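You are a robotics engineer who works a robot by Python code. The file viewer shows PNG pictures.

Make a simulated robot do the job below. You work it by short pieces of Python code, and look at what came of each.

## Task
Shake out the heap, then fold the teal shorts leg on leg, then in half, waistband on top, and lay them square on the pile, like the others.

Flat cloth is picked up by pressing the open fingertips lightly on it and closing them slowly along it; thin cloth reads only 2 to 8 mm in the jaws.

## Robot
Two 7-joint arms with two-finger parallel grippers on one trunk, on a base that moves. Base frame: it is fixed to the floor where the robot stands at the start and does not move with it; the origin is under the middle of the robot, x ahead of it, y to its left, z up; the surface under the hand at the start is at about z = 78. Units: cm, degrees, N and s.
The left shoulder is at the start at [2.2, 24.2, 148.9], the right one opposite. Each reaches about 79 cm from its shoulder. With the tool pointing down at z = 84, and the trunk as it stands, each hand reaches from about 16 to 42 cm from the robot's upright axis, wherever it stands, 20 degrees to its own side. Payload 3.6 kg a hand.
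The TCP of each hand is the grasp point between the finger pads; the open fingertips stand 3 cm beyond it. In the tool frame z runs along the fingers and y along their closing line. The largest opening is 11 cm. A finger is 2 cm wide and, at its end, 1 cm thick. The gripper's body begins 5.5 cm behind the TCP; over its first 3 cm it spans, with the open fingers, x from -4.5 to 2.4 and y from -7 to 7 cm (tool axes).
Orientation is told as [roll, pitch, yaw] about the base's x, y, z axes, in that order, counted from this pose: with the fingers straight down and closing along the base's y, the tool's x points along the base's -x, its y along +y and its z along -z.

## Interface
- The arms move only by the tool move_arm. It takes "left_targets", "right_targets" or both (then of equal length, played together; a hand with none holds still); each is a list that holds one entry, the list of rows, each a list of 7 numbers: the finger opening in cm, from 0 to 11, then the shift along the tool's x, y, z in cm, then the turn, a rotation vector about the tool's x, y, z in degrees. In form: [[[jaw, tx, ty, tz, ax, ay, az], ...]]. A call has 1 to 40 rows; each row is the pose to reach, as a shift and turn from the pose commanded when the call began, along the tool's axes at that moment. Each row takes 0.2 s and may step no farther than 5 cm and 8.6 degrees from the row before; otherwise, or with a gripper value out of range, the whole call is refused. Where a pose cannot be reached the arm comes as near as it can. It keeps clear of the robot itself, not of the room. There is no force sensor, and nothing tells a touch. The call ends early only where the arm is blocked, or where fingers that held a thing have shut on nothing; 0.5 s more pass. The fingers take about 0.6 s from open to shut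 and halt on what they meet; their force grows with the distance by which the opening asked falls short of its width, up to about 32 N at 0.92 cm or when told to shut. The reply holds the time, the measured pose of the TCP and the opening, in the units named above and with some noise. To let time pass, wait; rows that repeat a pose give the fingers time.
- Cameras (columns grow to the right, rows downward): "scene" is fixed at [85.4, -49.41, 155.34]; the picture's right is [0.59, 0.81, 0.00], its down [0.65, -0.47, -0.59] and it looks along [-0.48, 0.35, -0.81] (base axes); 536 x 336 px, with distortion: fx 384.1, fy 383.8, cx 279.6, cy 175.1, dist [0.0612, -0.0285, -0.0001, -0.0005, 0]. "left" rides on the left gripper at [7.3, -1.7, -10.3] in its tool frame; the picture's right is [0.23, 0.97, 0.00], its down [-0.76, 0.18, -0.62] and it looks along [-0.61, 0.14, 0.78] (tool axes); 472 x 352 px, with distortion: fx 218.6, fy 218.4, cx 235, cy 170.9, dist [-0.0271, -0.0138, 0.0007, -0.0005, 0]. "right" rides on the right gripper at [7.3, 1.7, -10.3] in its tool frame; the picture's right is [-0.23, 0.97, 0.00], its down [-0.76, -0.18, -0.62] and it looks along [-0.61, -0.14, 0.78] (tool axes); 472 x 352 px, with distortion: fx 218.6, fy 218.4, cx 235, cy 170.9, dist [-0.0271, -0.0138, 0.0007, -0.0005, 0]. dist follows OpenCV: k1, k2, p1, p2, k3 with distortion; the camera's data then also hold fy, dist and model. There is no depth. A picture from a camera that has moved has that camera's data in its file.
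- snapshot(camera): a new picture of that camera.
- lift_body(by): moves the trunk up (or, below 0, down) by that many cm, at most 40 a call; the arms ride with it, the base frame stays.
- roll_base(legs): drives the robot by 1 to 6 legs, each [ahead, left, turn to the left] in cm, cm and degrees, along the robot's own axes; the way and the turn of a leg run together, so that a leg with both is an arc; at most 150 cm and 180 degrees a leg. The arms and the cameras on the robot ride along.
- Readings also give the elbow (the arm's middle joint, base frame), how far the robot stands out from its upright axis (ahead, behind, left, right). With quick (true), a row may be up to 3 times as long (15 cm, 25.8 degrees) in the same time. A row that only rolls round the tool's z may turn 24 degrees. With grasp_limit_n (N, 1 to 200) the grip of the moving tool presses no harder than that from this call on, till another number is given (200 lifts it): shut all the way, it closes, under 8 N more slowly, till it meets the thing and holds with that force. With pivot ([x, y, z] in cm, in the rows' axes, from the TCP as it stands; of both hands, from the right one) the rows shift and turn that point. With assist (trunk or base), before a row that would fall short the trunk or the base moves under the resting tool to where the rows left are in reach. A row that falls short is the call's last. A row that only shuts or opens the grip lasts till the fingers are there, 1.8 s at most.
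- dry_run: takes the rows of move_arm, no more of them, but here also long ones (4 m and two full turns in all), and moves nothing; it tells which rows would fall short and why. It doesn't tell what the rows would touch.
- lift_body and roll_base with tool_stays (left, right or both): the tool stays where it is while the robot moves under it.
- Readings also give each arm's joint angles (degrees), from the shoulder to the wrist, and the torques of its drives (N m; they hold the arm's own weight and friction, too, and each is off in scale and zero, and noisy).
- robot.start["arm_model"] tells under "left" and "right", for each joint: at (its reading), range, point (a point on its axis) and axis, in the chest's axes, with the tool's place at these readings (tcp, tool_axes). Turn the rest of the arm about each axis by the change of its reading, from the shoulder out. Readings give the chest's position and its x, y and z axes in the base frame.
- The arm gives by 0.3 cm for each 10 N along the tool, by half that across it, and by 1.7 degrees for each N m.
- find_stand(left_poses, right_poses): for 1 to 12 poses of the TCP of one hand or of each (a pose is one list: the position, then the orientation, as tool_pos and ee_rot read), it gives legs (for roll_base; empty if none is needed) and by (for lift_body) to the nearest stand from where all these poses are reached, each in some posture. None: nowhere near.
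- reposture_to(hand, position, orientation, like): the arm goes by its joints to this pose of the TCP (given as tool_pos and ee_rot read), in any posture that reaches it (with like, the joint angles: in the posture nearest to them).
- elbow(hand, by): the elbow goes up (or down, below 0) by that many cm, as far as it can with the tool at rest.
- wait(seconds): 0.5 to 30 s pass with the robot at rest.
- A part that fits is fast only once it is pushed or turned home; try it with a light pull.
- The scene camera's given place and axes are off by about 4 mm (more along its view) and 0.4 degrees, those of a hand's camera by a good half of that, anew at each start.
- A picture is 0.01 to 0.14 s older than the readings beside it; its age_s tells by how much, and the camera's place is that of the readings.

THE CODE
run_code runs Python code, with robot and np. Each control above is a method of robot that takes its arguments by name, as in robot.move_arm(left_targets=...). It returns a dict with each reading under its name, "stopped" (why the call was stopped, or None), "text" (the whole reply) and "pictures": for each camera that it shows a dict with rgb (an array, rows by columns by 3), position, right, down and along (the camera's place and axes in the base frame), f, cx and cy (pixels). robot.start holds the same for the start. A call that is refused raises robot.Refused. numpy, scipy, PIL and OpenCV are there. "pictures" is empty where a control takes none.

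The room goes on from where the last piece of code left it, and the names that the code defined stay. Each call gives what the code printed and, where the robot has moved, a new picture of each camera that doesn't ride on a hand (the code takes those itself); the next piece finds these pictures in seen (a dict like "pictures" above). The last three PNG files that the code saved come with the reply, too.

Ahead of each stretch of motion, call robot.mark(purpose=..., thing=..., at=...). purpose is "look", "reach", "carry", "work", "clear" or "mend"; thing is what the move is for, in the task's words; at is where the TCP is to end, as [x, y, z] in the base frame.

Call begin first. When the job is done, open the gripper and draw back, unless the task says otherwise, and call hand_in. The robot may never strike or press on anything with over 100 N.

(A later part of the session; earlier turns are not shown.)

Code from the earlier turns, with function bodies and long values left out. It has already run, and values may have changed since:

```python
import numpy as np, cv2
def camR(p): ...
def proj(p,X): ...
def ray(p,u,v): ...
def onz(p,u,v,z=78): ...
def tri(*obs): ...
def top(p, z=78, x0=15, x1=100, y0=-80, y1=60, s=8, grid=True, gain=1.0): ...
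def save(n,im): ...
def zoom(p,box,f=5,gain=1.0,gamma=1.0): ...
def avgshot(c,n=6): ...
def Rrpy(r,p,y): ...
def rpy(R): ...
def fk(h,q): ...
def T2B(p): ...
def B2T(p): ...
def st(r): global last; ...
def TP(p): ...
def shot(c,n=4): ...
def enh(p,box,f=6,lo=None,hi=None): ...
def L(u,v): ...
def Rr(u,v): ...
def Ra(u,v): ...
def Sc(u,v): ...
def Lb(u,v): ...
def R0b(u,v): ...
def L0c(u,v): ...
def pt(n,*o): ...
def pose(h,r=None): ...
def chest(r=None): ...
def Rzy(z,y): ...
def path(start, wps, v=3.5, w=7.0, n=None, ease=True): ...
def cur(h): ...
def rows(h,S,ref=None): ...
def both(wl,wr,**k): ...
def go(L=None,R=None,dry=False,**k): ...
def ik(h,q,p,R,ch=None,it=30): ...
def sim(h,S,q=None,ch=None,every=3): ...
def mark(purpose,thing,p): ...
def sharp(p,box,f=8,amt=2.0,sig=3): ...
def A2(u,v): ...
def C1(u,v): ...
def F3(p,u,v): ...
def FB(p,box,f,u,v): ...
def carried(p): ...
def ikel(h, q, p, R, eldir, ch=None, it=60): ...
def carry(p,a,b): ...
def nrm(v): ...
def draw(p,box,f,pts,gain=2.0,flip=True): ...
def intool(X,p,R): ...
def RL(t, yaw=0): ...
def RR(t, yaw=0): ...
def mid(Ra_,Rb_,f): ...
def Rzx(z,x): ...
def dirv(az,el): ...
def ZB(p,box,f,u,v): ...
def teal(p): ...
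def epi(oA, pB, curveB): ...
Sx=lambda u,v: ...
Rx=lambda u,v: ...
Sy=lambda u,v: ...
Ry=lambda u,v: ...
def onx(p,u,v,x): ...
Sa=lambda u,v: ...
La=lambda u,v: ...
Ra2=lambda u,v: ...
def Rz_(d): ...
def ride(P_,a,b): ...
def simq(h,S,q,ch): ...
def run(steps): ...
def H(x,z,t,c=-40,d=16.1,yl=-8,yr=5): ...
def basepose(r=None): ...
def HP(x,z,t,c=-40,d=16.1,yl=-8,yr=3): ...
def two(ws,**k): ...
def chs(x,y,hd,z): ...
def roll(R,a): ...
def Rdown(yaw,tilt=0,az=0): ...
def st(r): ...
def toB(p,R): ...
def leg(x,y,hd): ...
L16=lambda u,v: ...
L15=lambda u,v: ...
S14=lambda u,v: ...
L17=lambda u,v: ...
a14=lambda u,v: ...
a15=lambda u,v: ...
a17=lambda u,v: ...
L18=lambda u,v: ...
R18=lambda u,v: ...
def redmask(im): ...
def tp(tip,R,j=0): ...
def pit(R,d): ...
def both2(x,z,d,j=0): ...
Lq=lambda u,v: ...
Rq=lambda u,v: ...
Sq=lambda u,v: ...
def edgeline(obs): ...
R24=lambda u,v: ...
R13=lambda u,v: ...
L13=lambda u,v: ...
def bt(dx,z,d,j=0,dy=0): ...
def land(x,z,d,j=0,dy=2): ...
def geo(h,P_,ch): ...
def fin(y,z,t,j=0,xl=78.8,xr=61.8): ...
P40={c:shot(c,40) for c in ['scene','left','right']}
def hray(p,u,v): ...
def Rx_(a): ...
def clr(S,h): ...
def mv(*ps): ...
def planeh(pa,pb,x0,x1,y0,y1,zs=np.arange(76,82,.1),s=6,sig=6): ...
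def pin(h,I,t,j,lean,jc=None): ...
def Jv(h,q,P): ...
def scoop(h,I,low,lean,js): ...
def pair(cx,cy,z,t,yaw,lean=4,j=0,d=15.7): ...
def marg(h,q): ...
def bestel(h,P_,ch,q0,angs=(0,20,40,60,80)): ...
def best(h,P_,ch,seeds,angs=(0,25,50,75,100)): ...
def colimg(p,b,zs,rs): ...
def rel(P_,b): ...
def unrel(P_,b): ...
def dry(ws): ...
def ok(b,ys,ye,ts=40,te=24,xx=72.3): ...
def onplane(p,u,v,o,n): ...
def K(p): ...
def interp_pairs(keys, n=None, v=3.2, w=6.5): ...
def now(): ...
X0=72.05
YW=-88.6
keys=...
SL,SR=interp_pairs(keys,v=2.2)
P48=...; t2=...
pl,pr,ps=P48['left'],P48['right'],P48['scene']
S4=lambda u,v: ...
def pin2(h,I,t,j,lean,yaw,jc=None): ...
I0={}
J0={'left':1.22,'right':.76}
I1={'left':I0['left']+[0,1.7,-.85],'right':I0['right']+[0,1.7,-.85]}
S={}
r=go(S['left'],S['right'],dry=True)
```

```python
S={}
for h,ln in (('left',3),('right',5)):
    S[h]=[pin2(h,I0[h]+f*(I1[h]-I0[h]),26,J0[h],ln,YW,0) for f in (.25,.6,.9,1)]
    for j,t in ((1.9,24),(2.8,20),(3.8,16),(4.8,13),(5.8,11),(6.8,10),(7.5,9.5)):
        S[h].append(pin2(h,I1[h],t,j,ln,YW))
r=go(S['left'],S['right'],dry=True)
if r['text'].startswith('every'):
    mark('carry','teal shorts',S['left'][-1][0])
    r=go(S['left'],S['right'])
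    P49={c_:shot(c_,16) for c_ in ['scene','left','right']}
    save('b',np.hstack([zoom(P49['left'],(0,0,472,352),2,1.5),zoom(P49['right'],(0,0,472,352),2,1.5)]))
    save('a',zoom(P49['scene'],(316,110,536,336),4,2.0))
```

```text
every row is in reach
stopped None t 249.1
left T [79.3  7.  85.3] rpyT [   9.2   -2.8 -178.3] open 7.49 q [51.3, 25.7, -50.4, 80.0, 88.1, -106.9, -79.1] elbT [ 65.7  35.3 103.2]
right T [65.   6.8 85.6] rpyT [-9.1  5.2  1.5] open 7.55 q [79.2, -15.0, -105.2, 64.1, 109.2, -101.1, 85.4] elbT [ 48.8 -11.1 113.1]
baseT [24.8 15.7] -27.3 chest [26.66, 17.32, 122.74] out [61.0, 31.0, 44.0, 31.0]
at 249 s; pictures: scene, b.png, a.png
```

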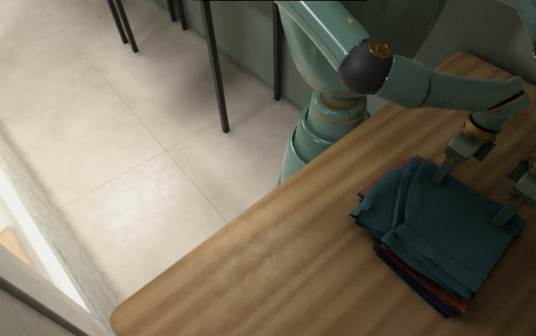

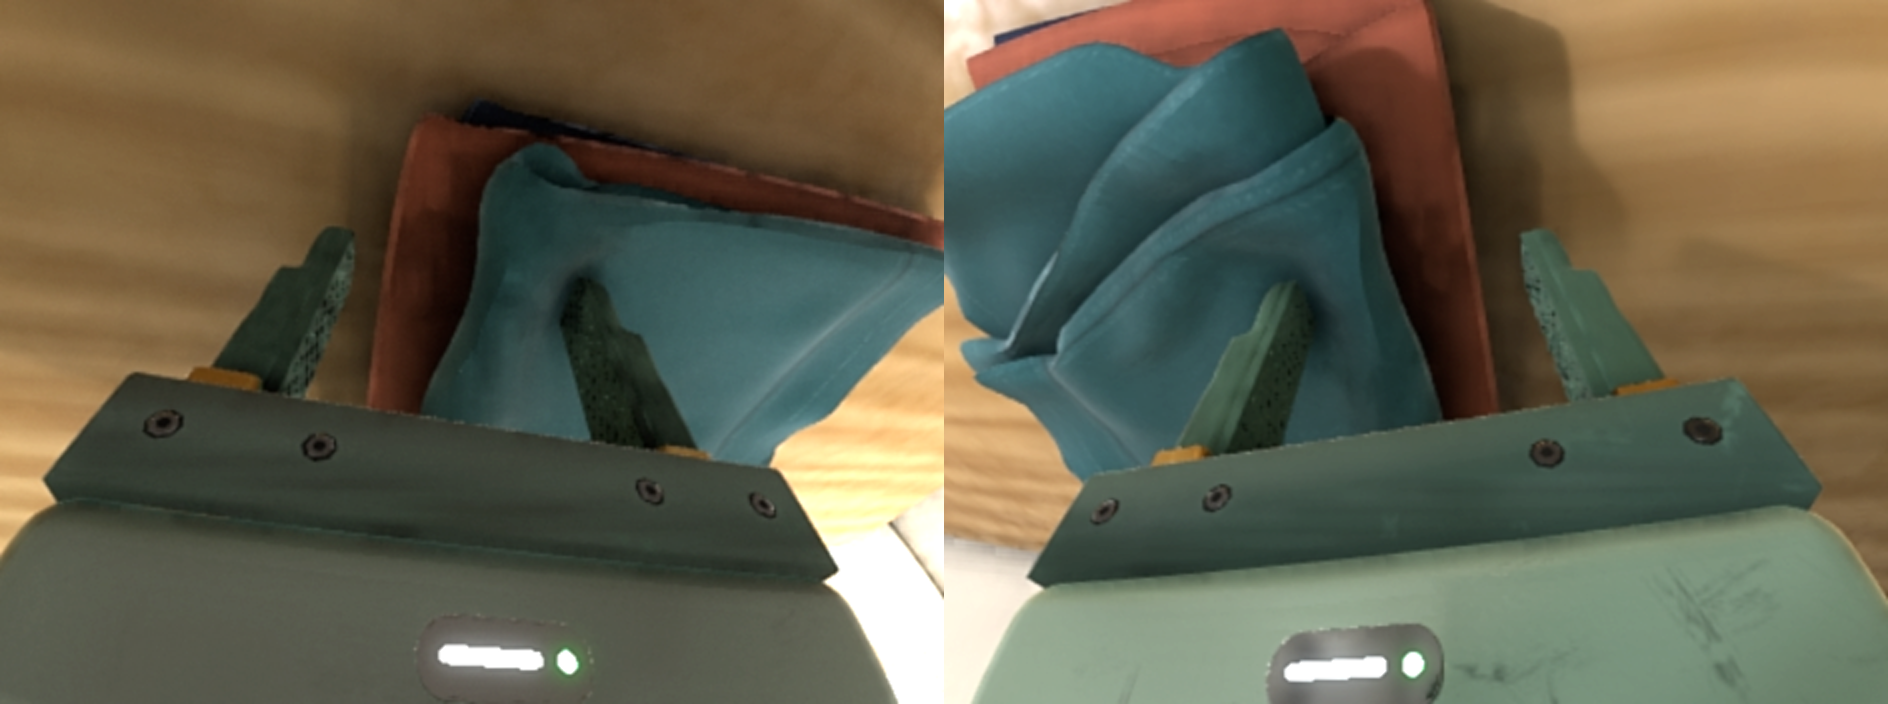

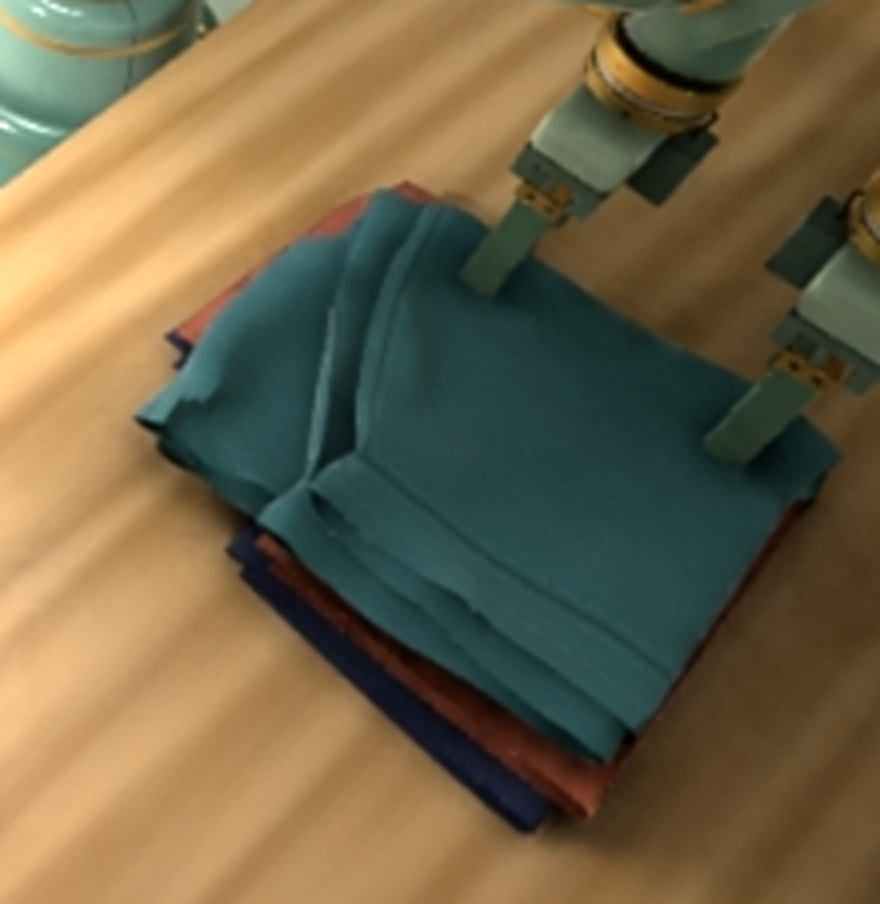

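```python
cl,cr=cur('left'),cur('right')
wl=[(cl[0]+[0,0,4],cl[1],7.5),(cl[0]+[1.5,0,15],cl[1],7.5)];wr=[(cr[0]+[0,0,4],cr[1],7.5),(cr[0]+[-3,-2,15],cr[1],7.5)]
SL,SR=both(wl,wr,v=2.6);r=go(SL,SR,dry=True)
if r['text'].startswith('every'):
    mark('clear','teal shorts',SL[-1][0])
    r=go(SL,SR)
    P50={c_:shot(c_,20) for c_ in ['scene','left','right']}
    save('b',np.hstack([zoom(P50['left'],(0,0,472,352),2,1.5),zoom(P50['right'],(0,0,472,352),2,1.5)]))
    save('a',zoom(P50['scene'],(316,110,536,336),4,2.0))
    save('c',top(P50['scene'],82.5,48,92,-28,16,18,gain=2.0))
```

```text
every row is in reach
stopped None t 251.3
left T [ 80.8   7.  100.3] rpyT [   9.1   -2.7 -178.4] open 7.48 q [68.2, 30.1, -52.1, 87.0, 113.2, -126.5, -60.8] elbT [ 70.1  35.4 110.8]
right T [ 62.    5.  100.6] rpyT [-9.   5.1  1.5] open 7.55 q [99.3, -5.7, -98.8, 87.6, 130.1, -111.4, 100.0] elbT [ 49.2 -16.8 123.7]
baseT [24.8 15.7] -27.3 chest [26.64, 17.35, 122.79] out [62.0, 31.0, 46.0, 30.0]
at 251 s; pictures: scene, b.png, a.png, c.png
```

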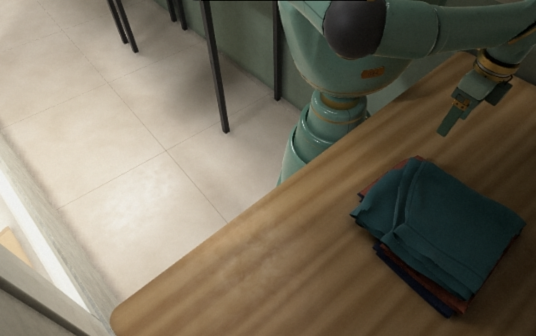

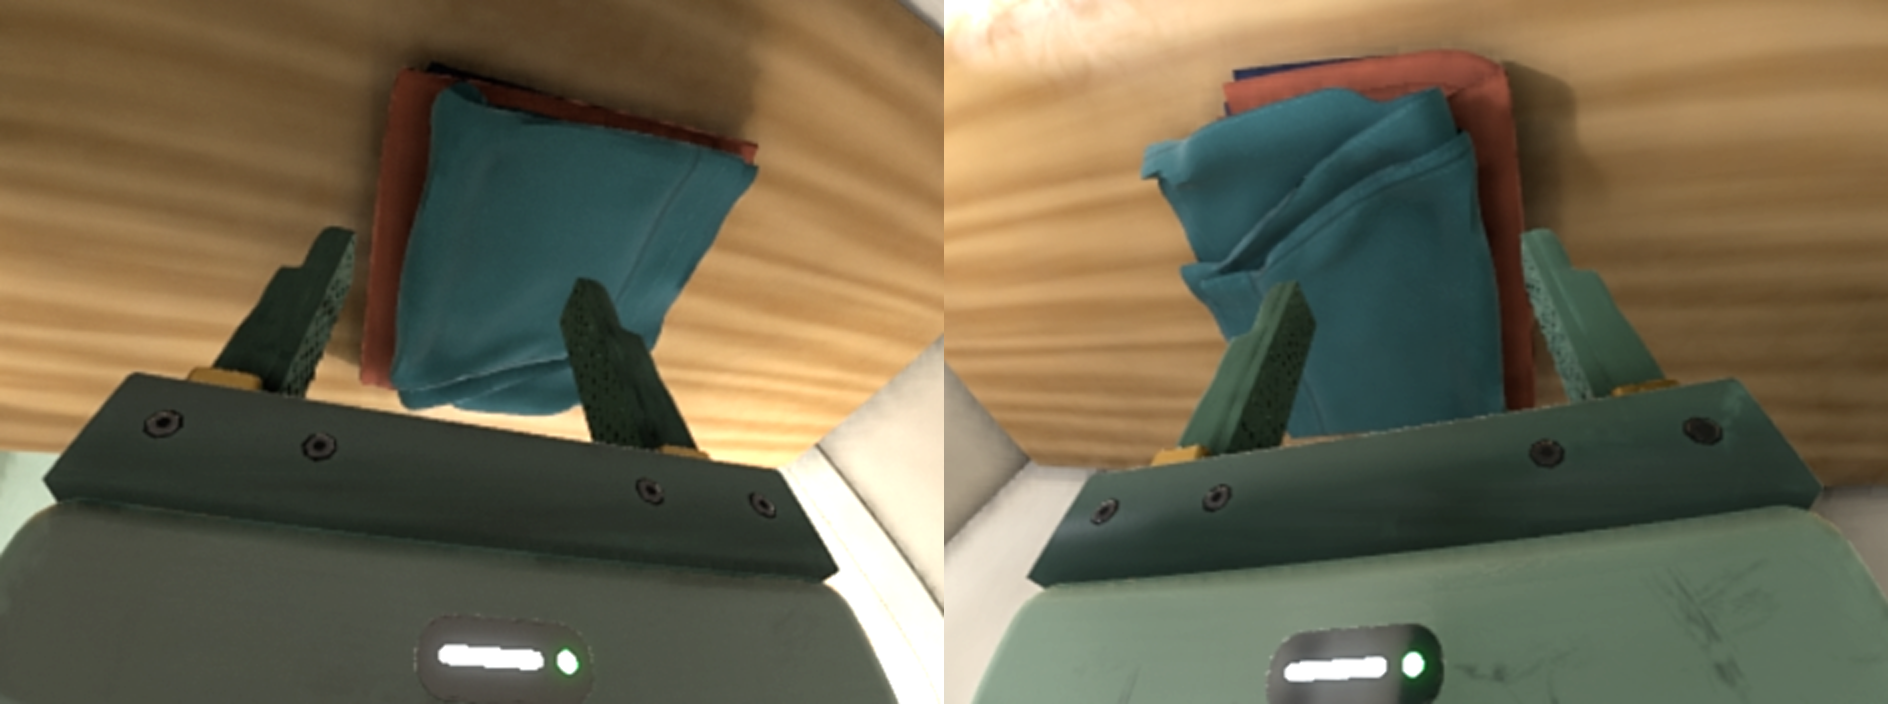

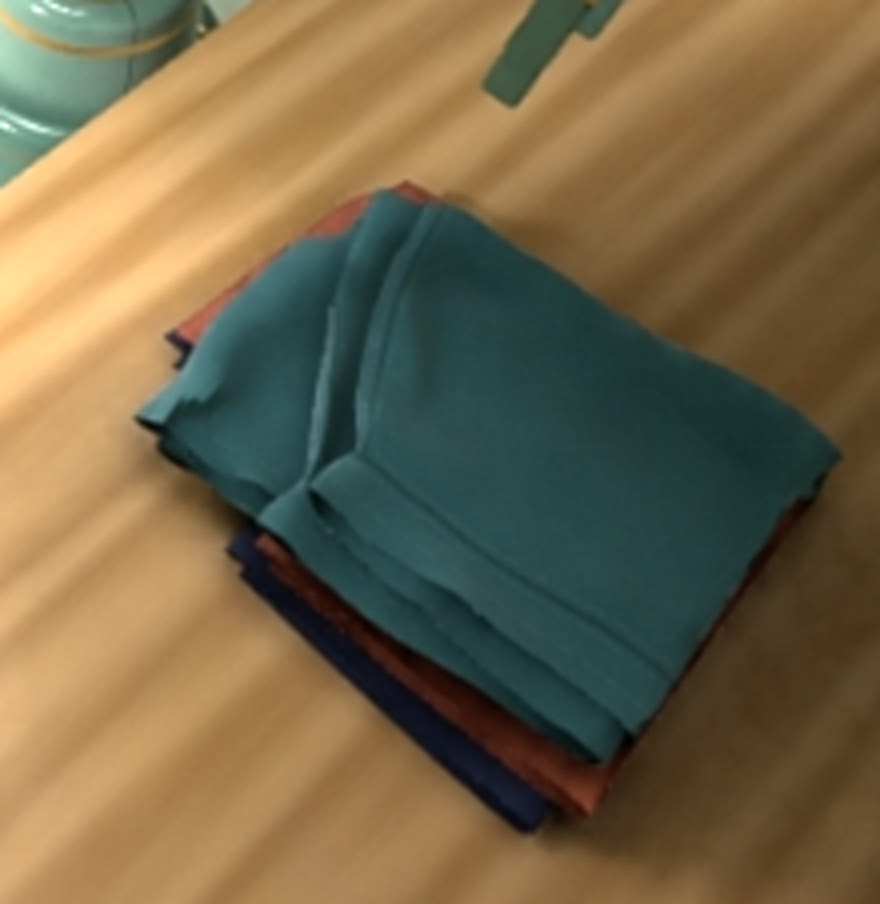

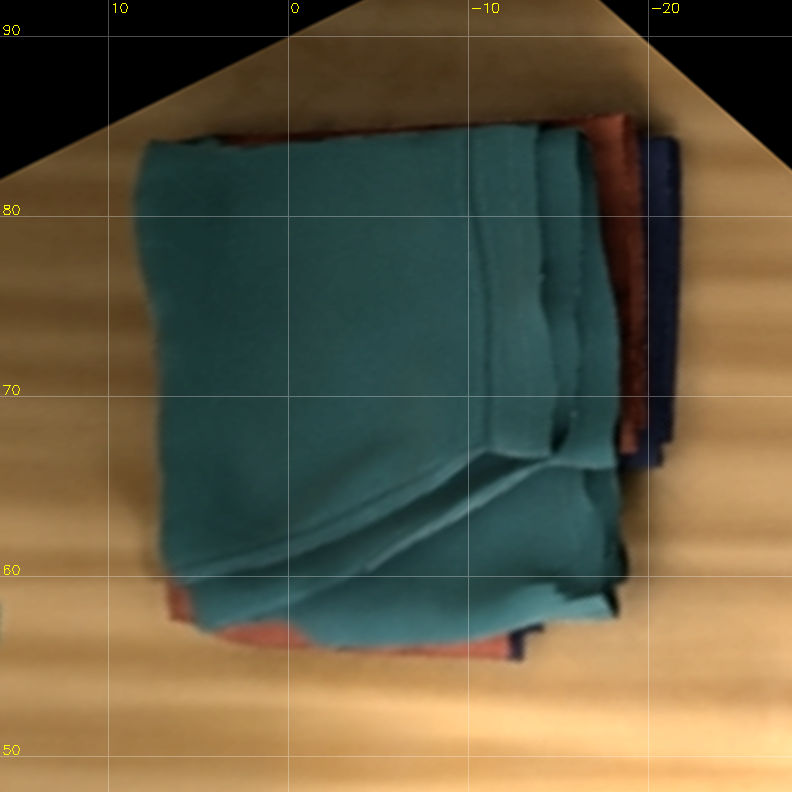

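```python
pl,pr,ps=P50['left'],P50['right'],P50['scene']
save('a',zoom(pl,(170,20,390,220),6,2.0))
save('b',zoom(pr,(85,15,305,225),6,1.7))
save('c',np.hstack([top(pl,83,50,90,-24,14,18,gain=1.8),top(pr,83.3,50,90,-24,14,18,gain=1.6)]))
```

```text
at 251 s; pictures: a.png, b.png, c.png
```

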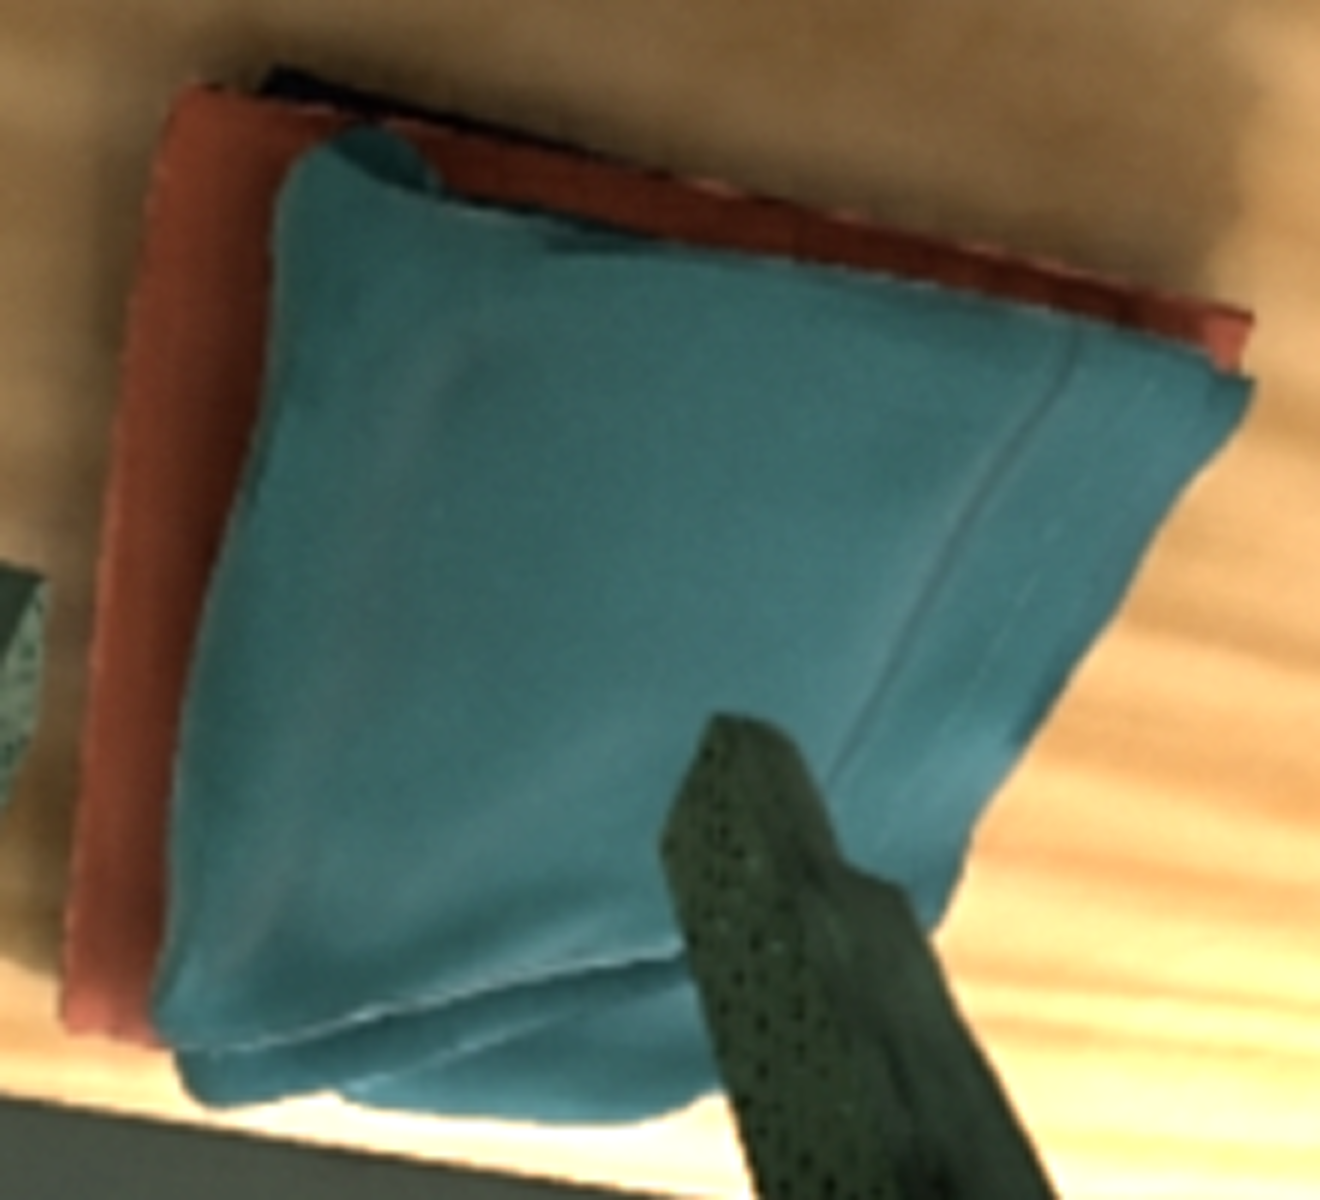

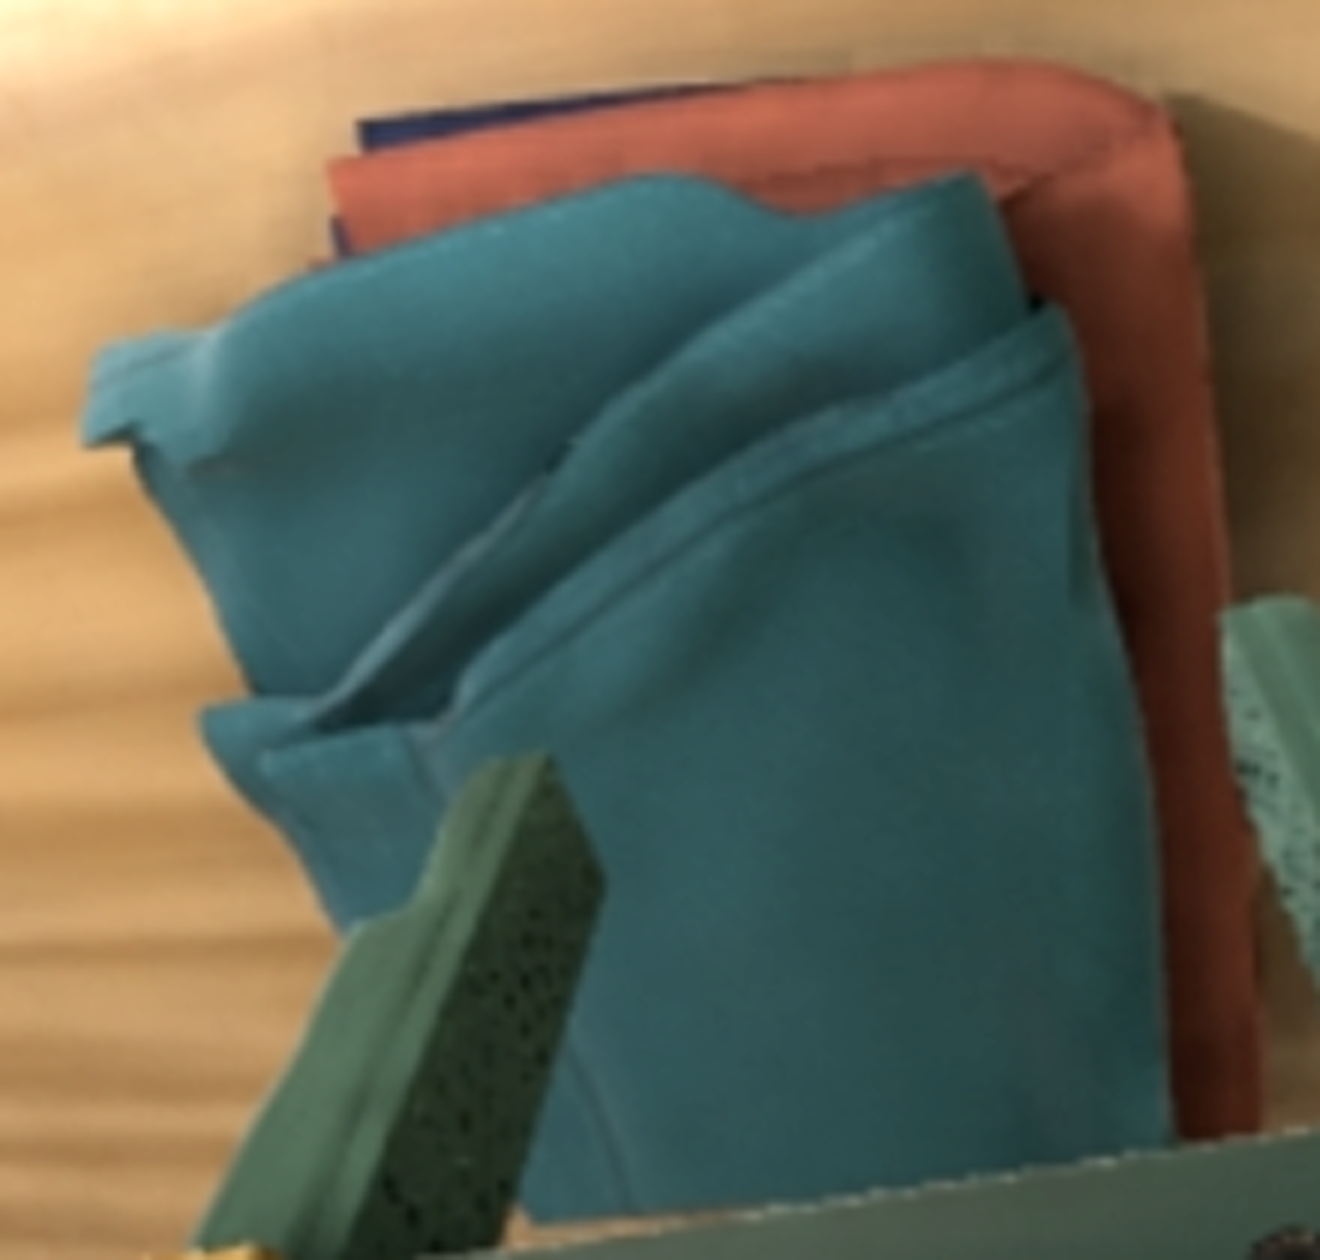

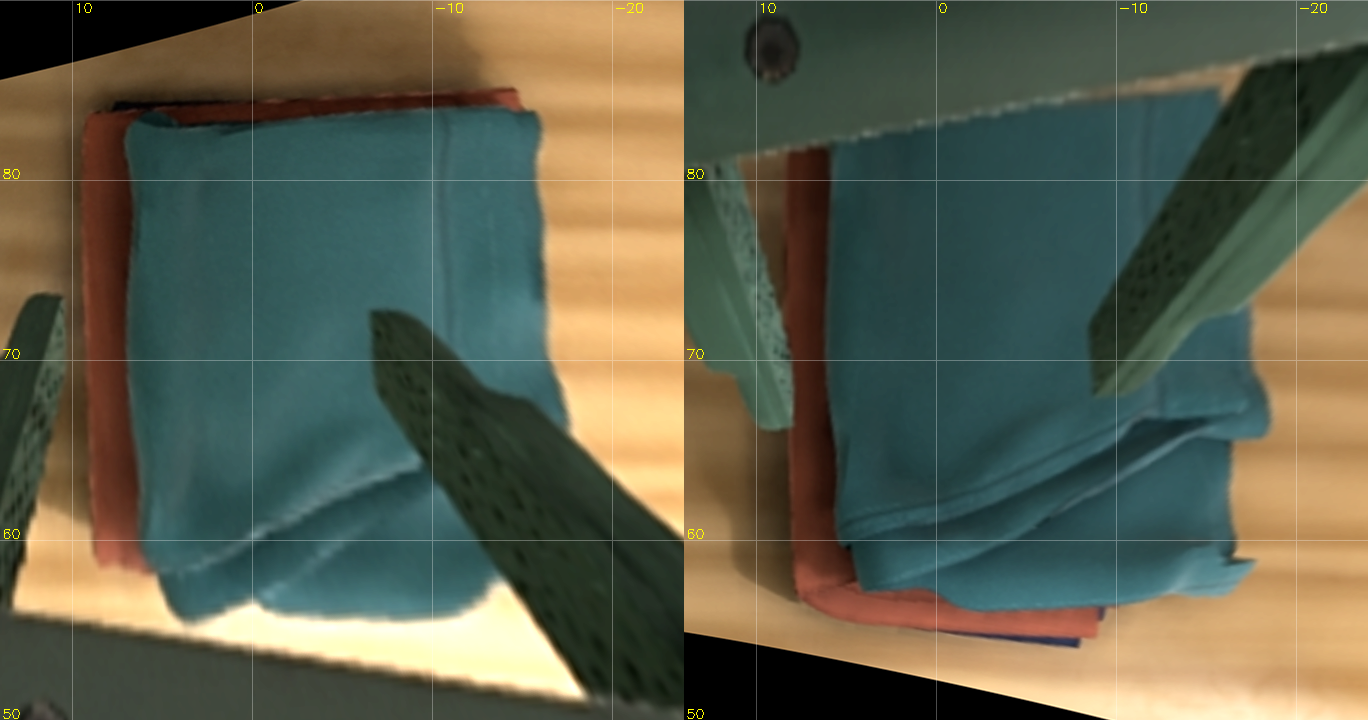

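```python
L6=lambda u,v:(170+(u+.5)/6-.5,20+(v+.5)/6-.5);R6=lambda u,v:(85+(u+.5)/6-.5,15+(v+.5)/6-.5)
pt('nose far corner',(pl,*L6(335,140)),(ps,*S4(843,457)))
pt('nose near outer LRS',(pl,*L6(160,1035)),(pr,*R6(1062,315)),(ps,*S4(440,203)))
pt('nose near inner LRS',(pl,*L6(210,1103)),(pr,*R6(972,178)),(ps,*S4(376,191)))
pt('band far seam',(pl,*L6(1080,325)),(ps,*S4(672,680)))
pt('band far top',(pl,*L6(1215,365)),(ps,*S4(634,737)))
pt('band far lower',(pl,*L6(1252,380)),(ps,*S4(603,762)))
pt('band near top',(pr,*R6(265,757)),(ps,*S4(312,486)))
pt('band near seam',(pr,*R6(405,728)),(ps,*S4(360,453)))
pt('band near lower',(pr,*R6(200,712)),(ps,*S4(258,522)))
pt('hem outer',(pr,*R6(83,442)),(ps,*S4(137,417)))
pt('leg bulge',(pr,*R6(670,175)),(ps,*S4(295,243)))
pt('red hem',(pr,*R6(330,163)),(ps,*S4(168,335)))
pt('red fold near',(pr,*R6(1165,110)),(ps,*S4(407,181)))
pt('red band far',(pl,*L6(1252,315)),(ps,*S4(592,812)))
# fold crest: scene silhouette ray against the y found by the hand cameras
for uv in [(500,235),(580,285),(660,335),(740,375),(800,412)]:
    print(uv,[np.round(onplane(ps,*S4(*uv),np.array([0,y,0]),np.array([0,1.,0])),1) for y in (5.5,6.2,7)])
for uv in [(275,220),(262,430),(215,570),(175,780),(165,980)]:
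    print('L',[np.round(onz(pl,*L6(*uv),z),1) for z in (82.5,83.5,84.5)])
# pile unmoved?
a=zoom(P40['scene'],(316,110,536,336),4,2.0);b=zoom(ps,(316,110,536,336),4,2.0)
save('a',np.hstack([a,cv2.addWeighted(a,.5,b,.5,0)]))
```

```text
nose far corner [83.9  6.4 84. ] [0.28 0.28]
nose near outer LRS [60.   5.6 83.8] [0.4  0.27 0.38]
nose near inner LRS [57.1  3.9 83.7] [0.35 0.21 0.36]
band far seam [ 84.3 -10.4  83.2] [0.45 0.45]
band far top [ 84.5 -14.3  83.2] [0.57 0.57]
band far lower [ 84.3 -16.   82.6] [0.52 0.52]
band near top [ 67.  -15.8  84.5] [0.23 0.23]
band near seam [ 67.1 -12.   83.8] [0.42 0.42]
band near lower [ 66.1 -18.5  82.9] [0.21 0.21]
hem outer [ 58.4 -18.2  82.9] [0.45 0.45]
leg bulge [56.1 -2.1 82.4] [0.06 0.06]
red hem [ 54.5 -11.   79.6] [0.01 0.01]
red fold near [57.1  7.7 81.1] [0.21 0.21]
red band far [ 85.3 -17.2  80.3] [0.59 0.59]
(500, 235) [array([64.2,  5.5, 84.3]), array([64. ,  6.2, 83.5]), array([63.8,  7. , 82.6])]
(580, 285) [array([69.2,  5.5, 84.6]), array([69.1,  6.2, 83.8]), array([69. ,  7. , 82.9])]
(660, 335) [array([74. ,  5.5, 84.8]), array([73.9,  6.2, 84. ]), array([73.9,  7. , 83.2])]
(740, 375) [array([78.2,  5.5, 85.7]), array([78.2,  6.2, 84.9]), array([78.1,  7. , 84. ])]
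(800, 412) [array([81.3,  5.5, 85.9]), array([81.4,  6.2, 85.1]), array([81.4,  7. , 84.2])]
L [array([81.7,  7. , 82.5]), array([82. ,  7.1, 83.5]), array([82.2,  7.3, 84.5])]
L [array([77.6,  6.4, 82.5]), array([78. ,  6.6, 83.5]), array([78.4,  6.7, 84.5])]
L [array([74.1,  6.8, 82.5]), array([74.6,  6.9, 83.5]), array([75.2,  7.1, 84.5])]
L [array([68. ,  6.8, 82.5]), array([68.8,  6.9, 83.5]), array([69.5,  7. , 84.5])]
L [array([60.6,  5.9, 82.5]), array([61.7,  6.1, 83.5]), array([62.7,  6.3, 84.5])]
at 251 s; pictures: a.png
```

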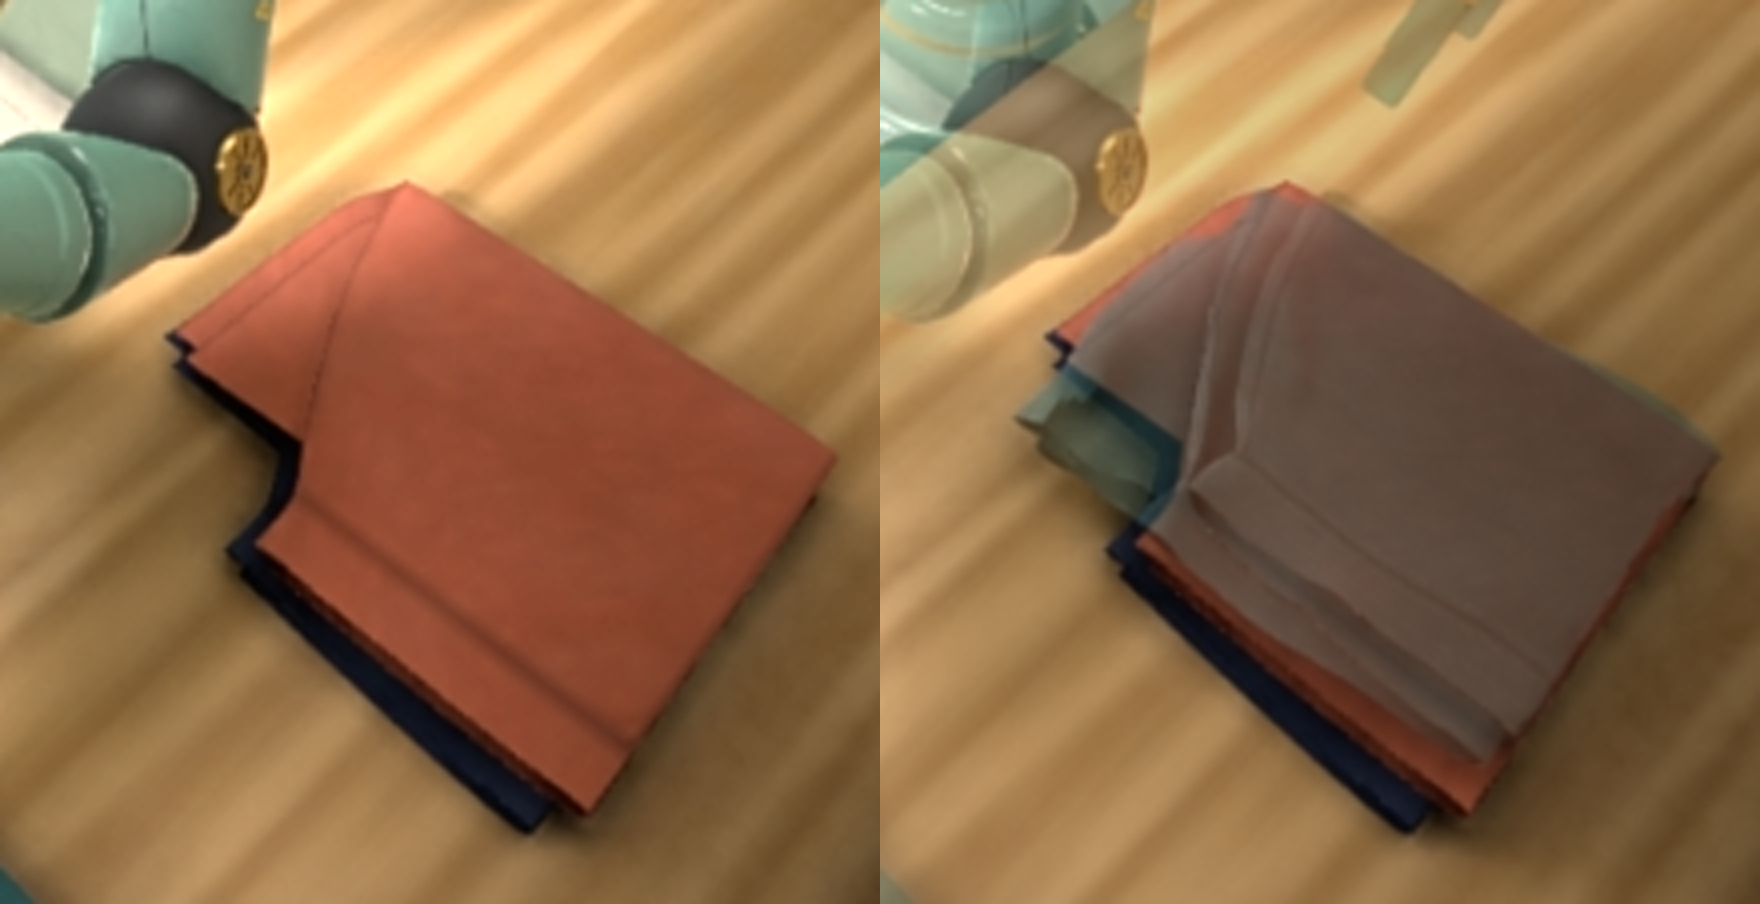

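Request:
hand_in()

```text
Handed in.
```

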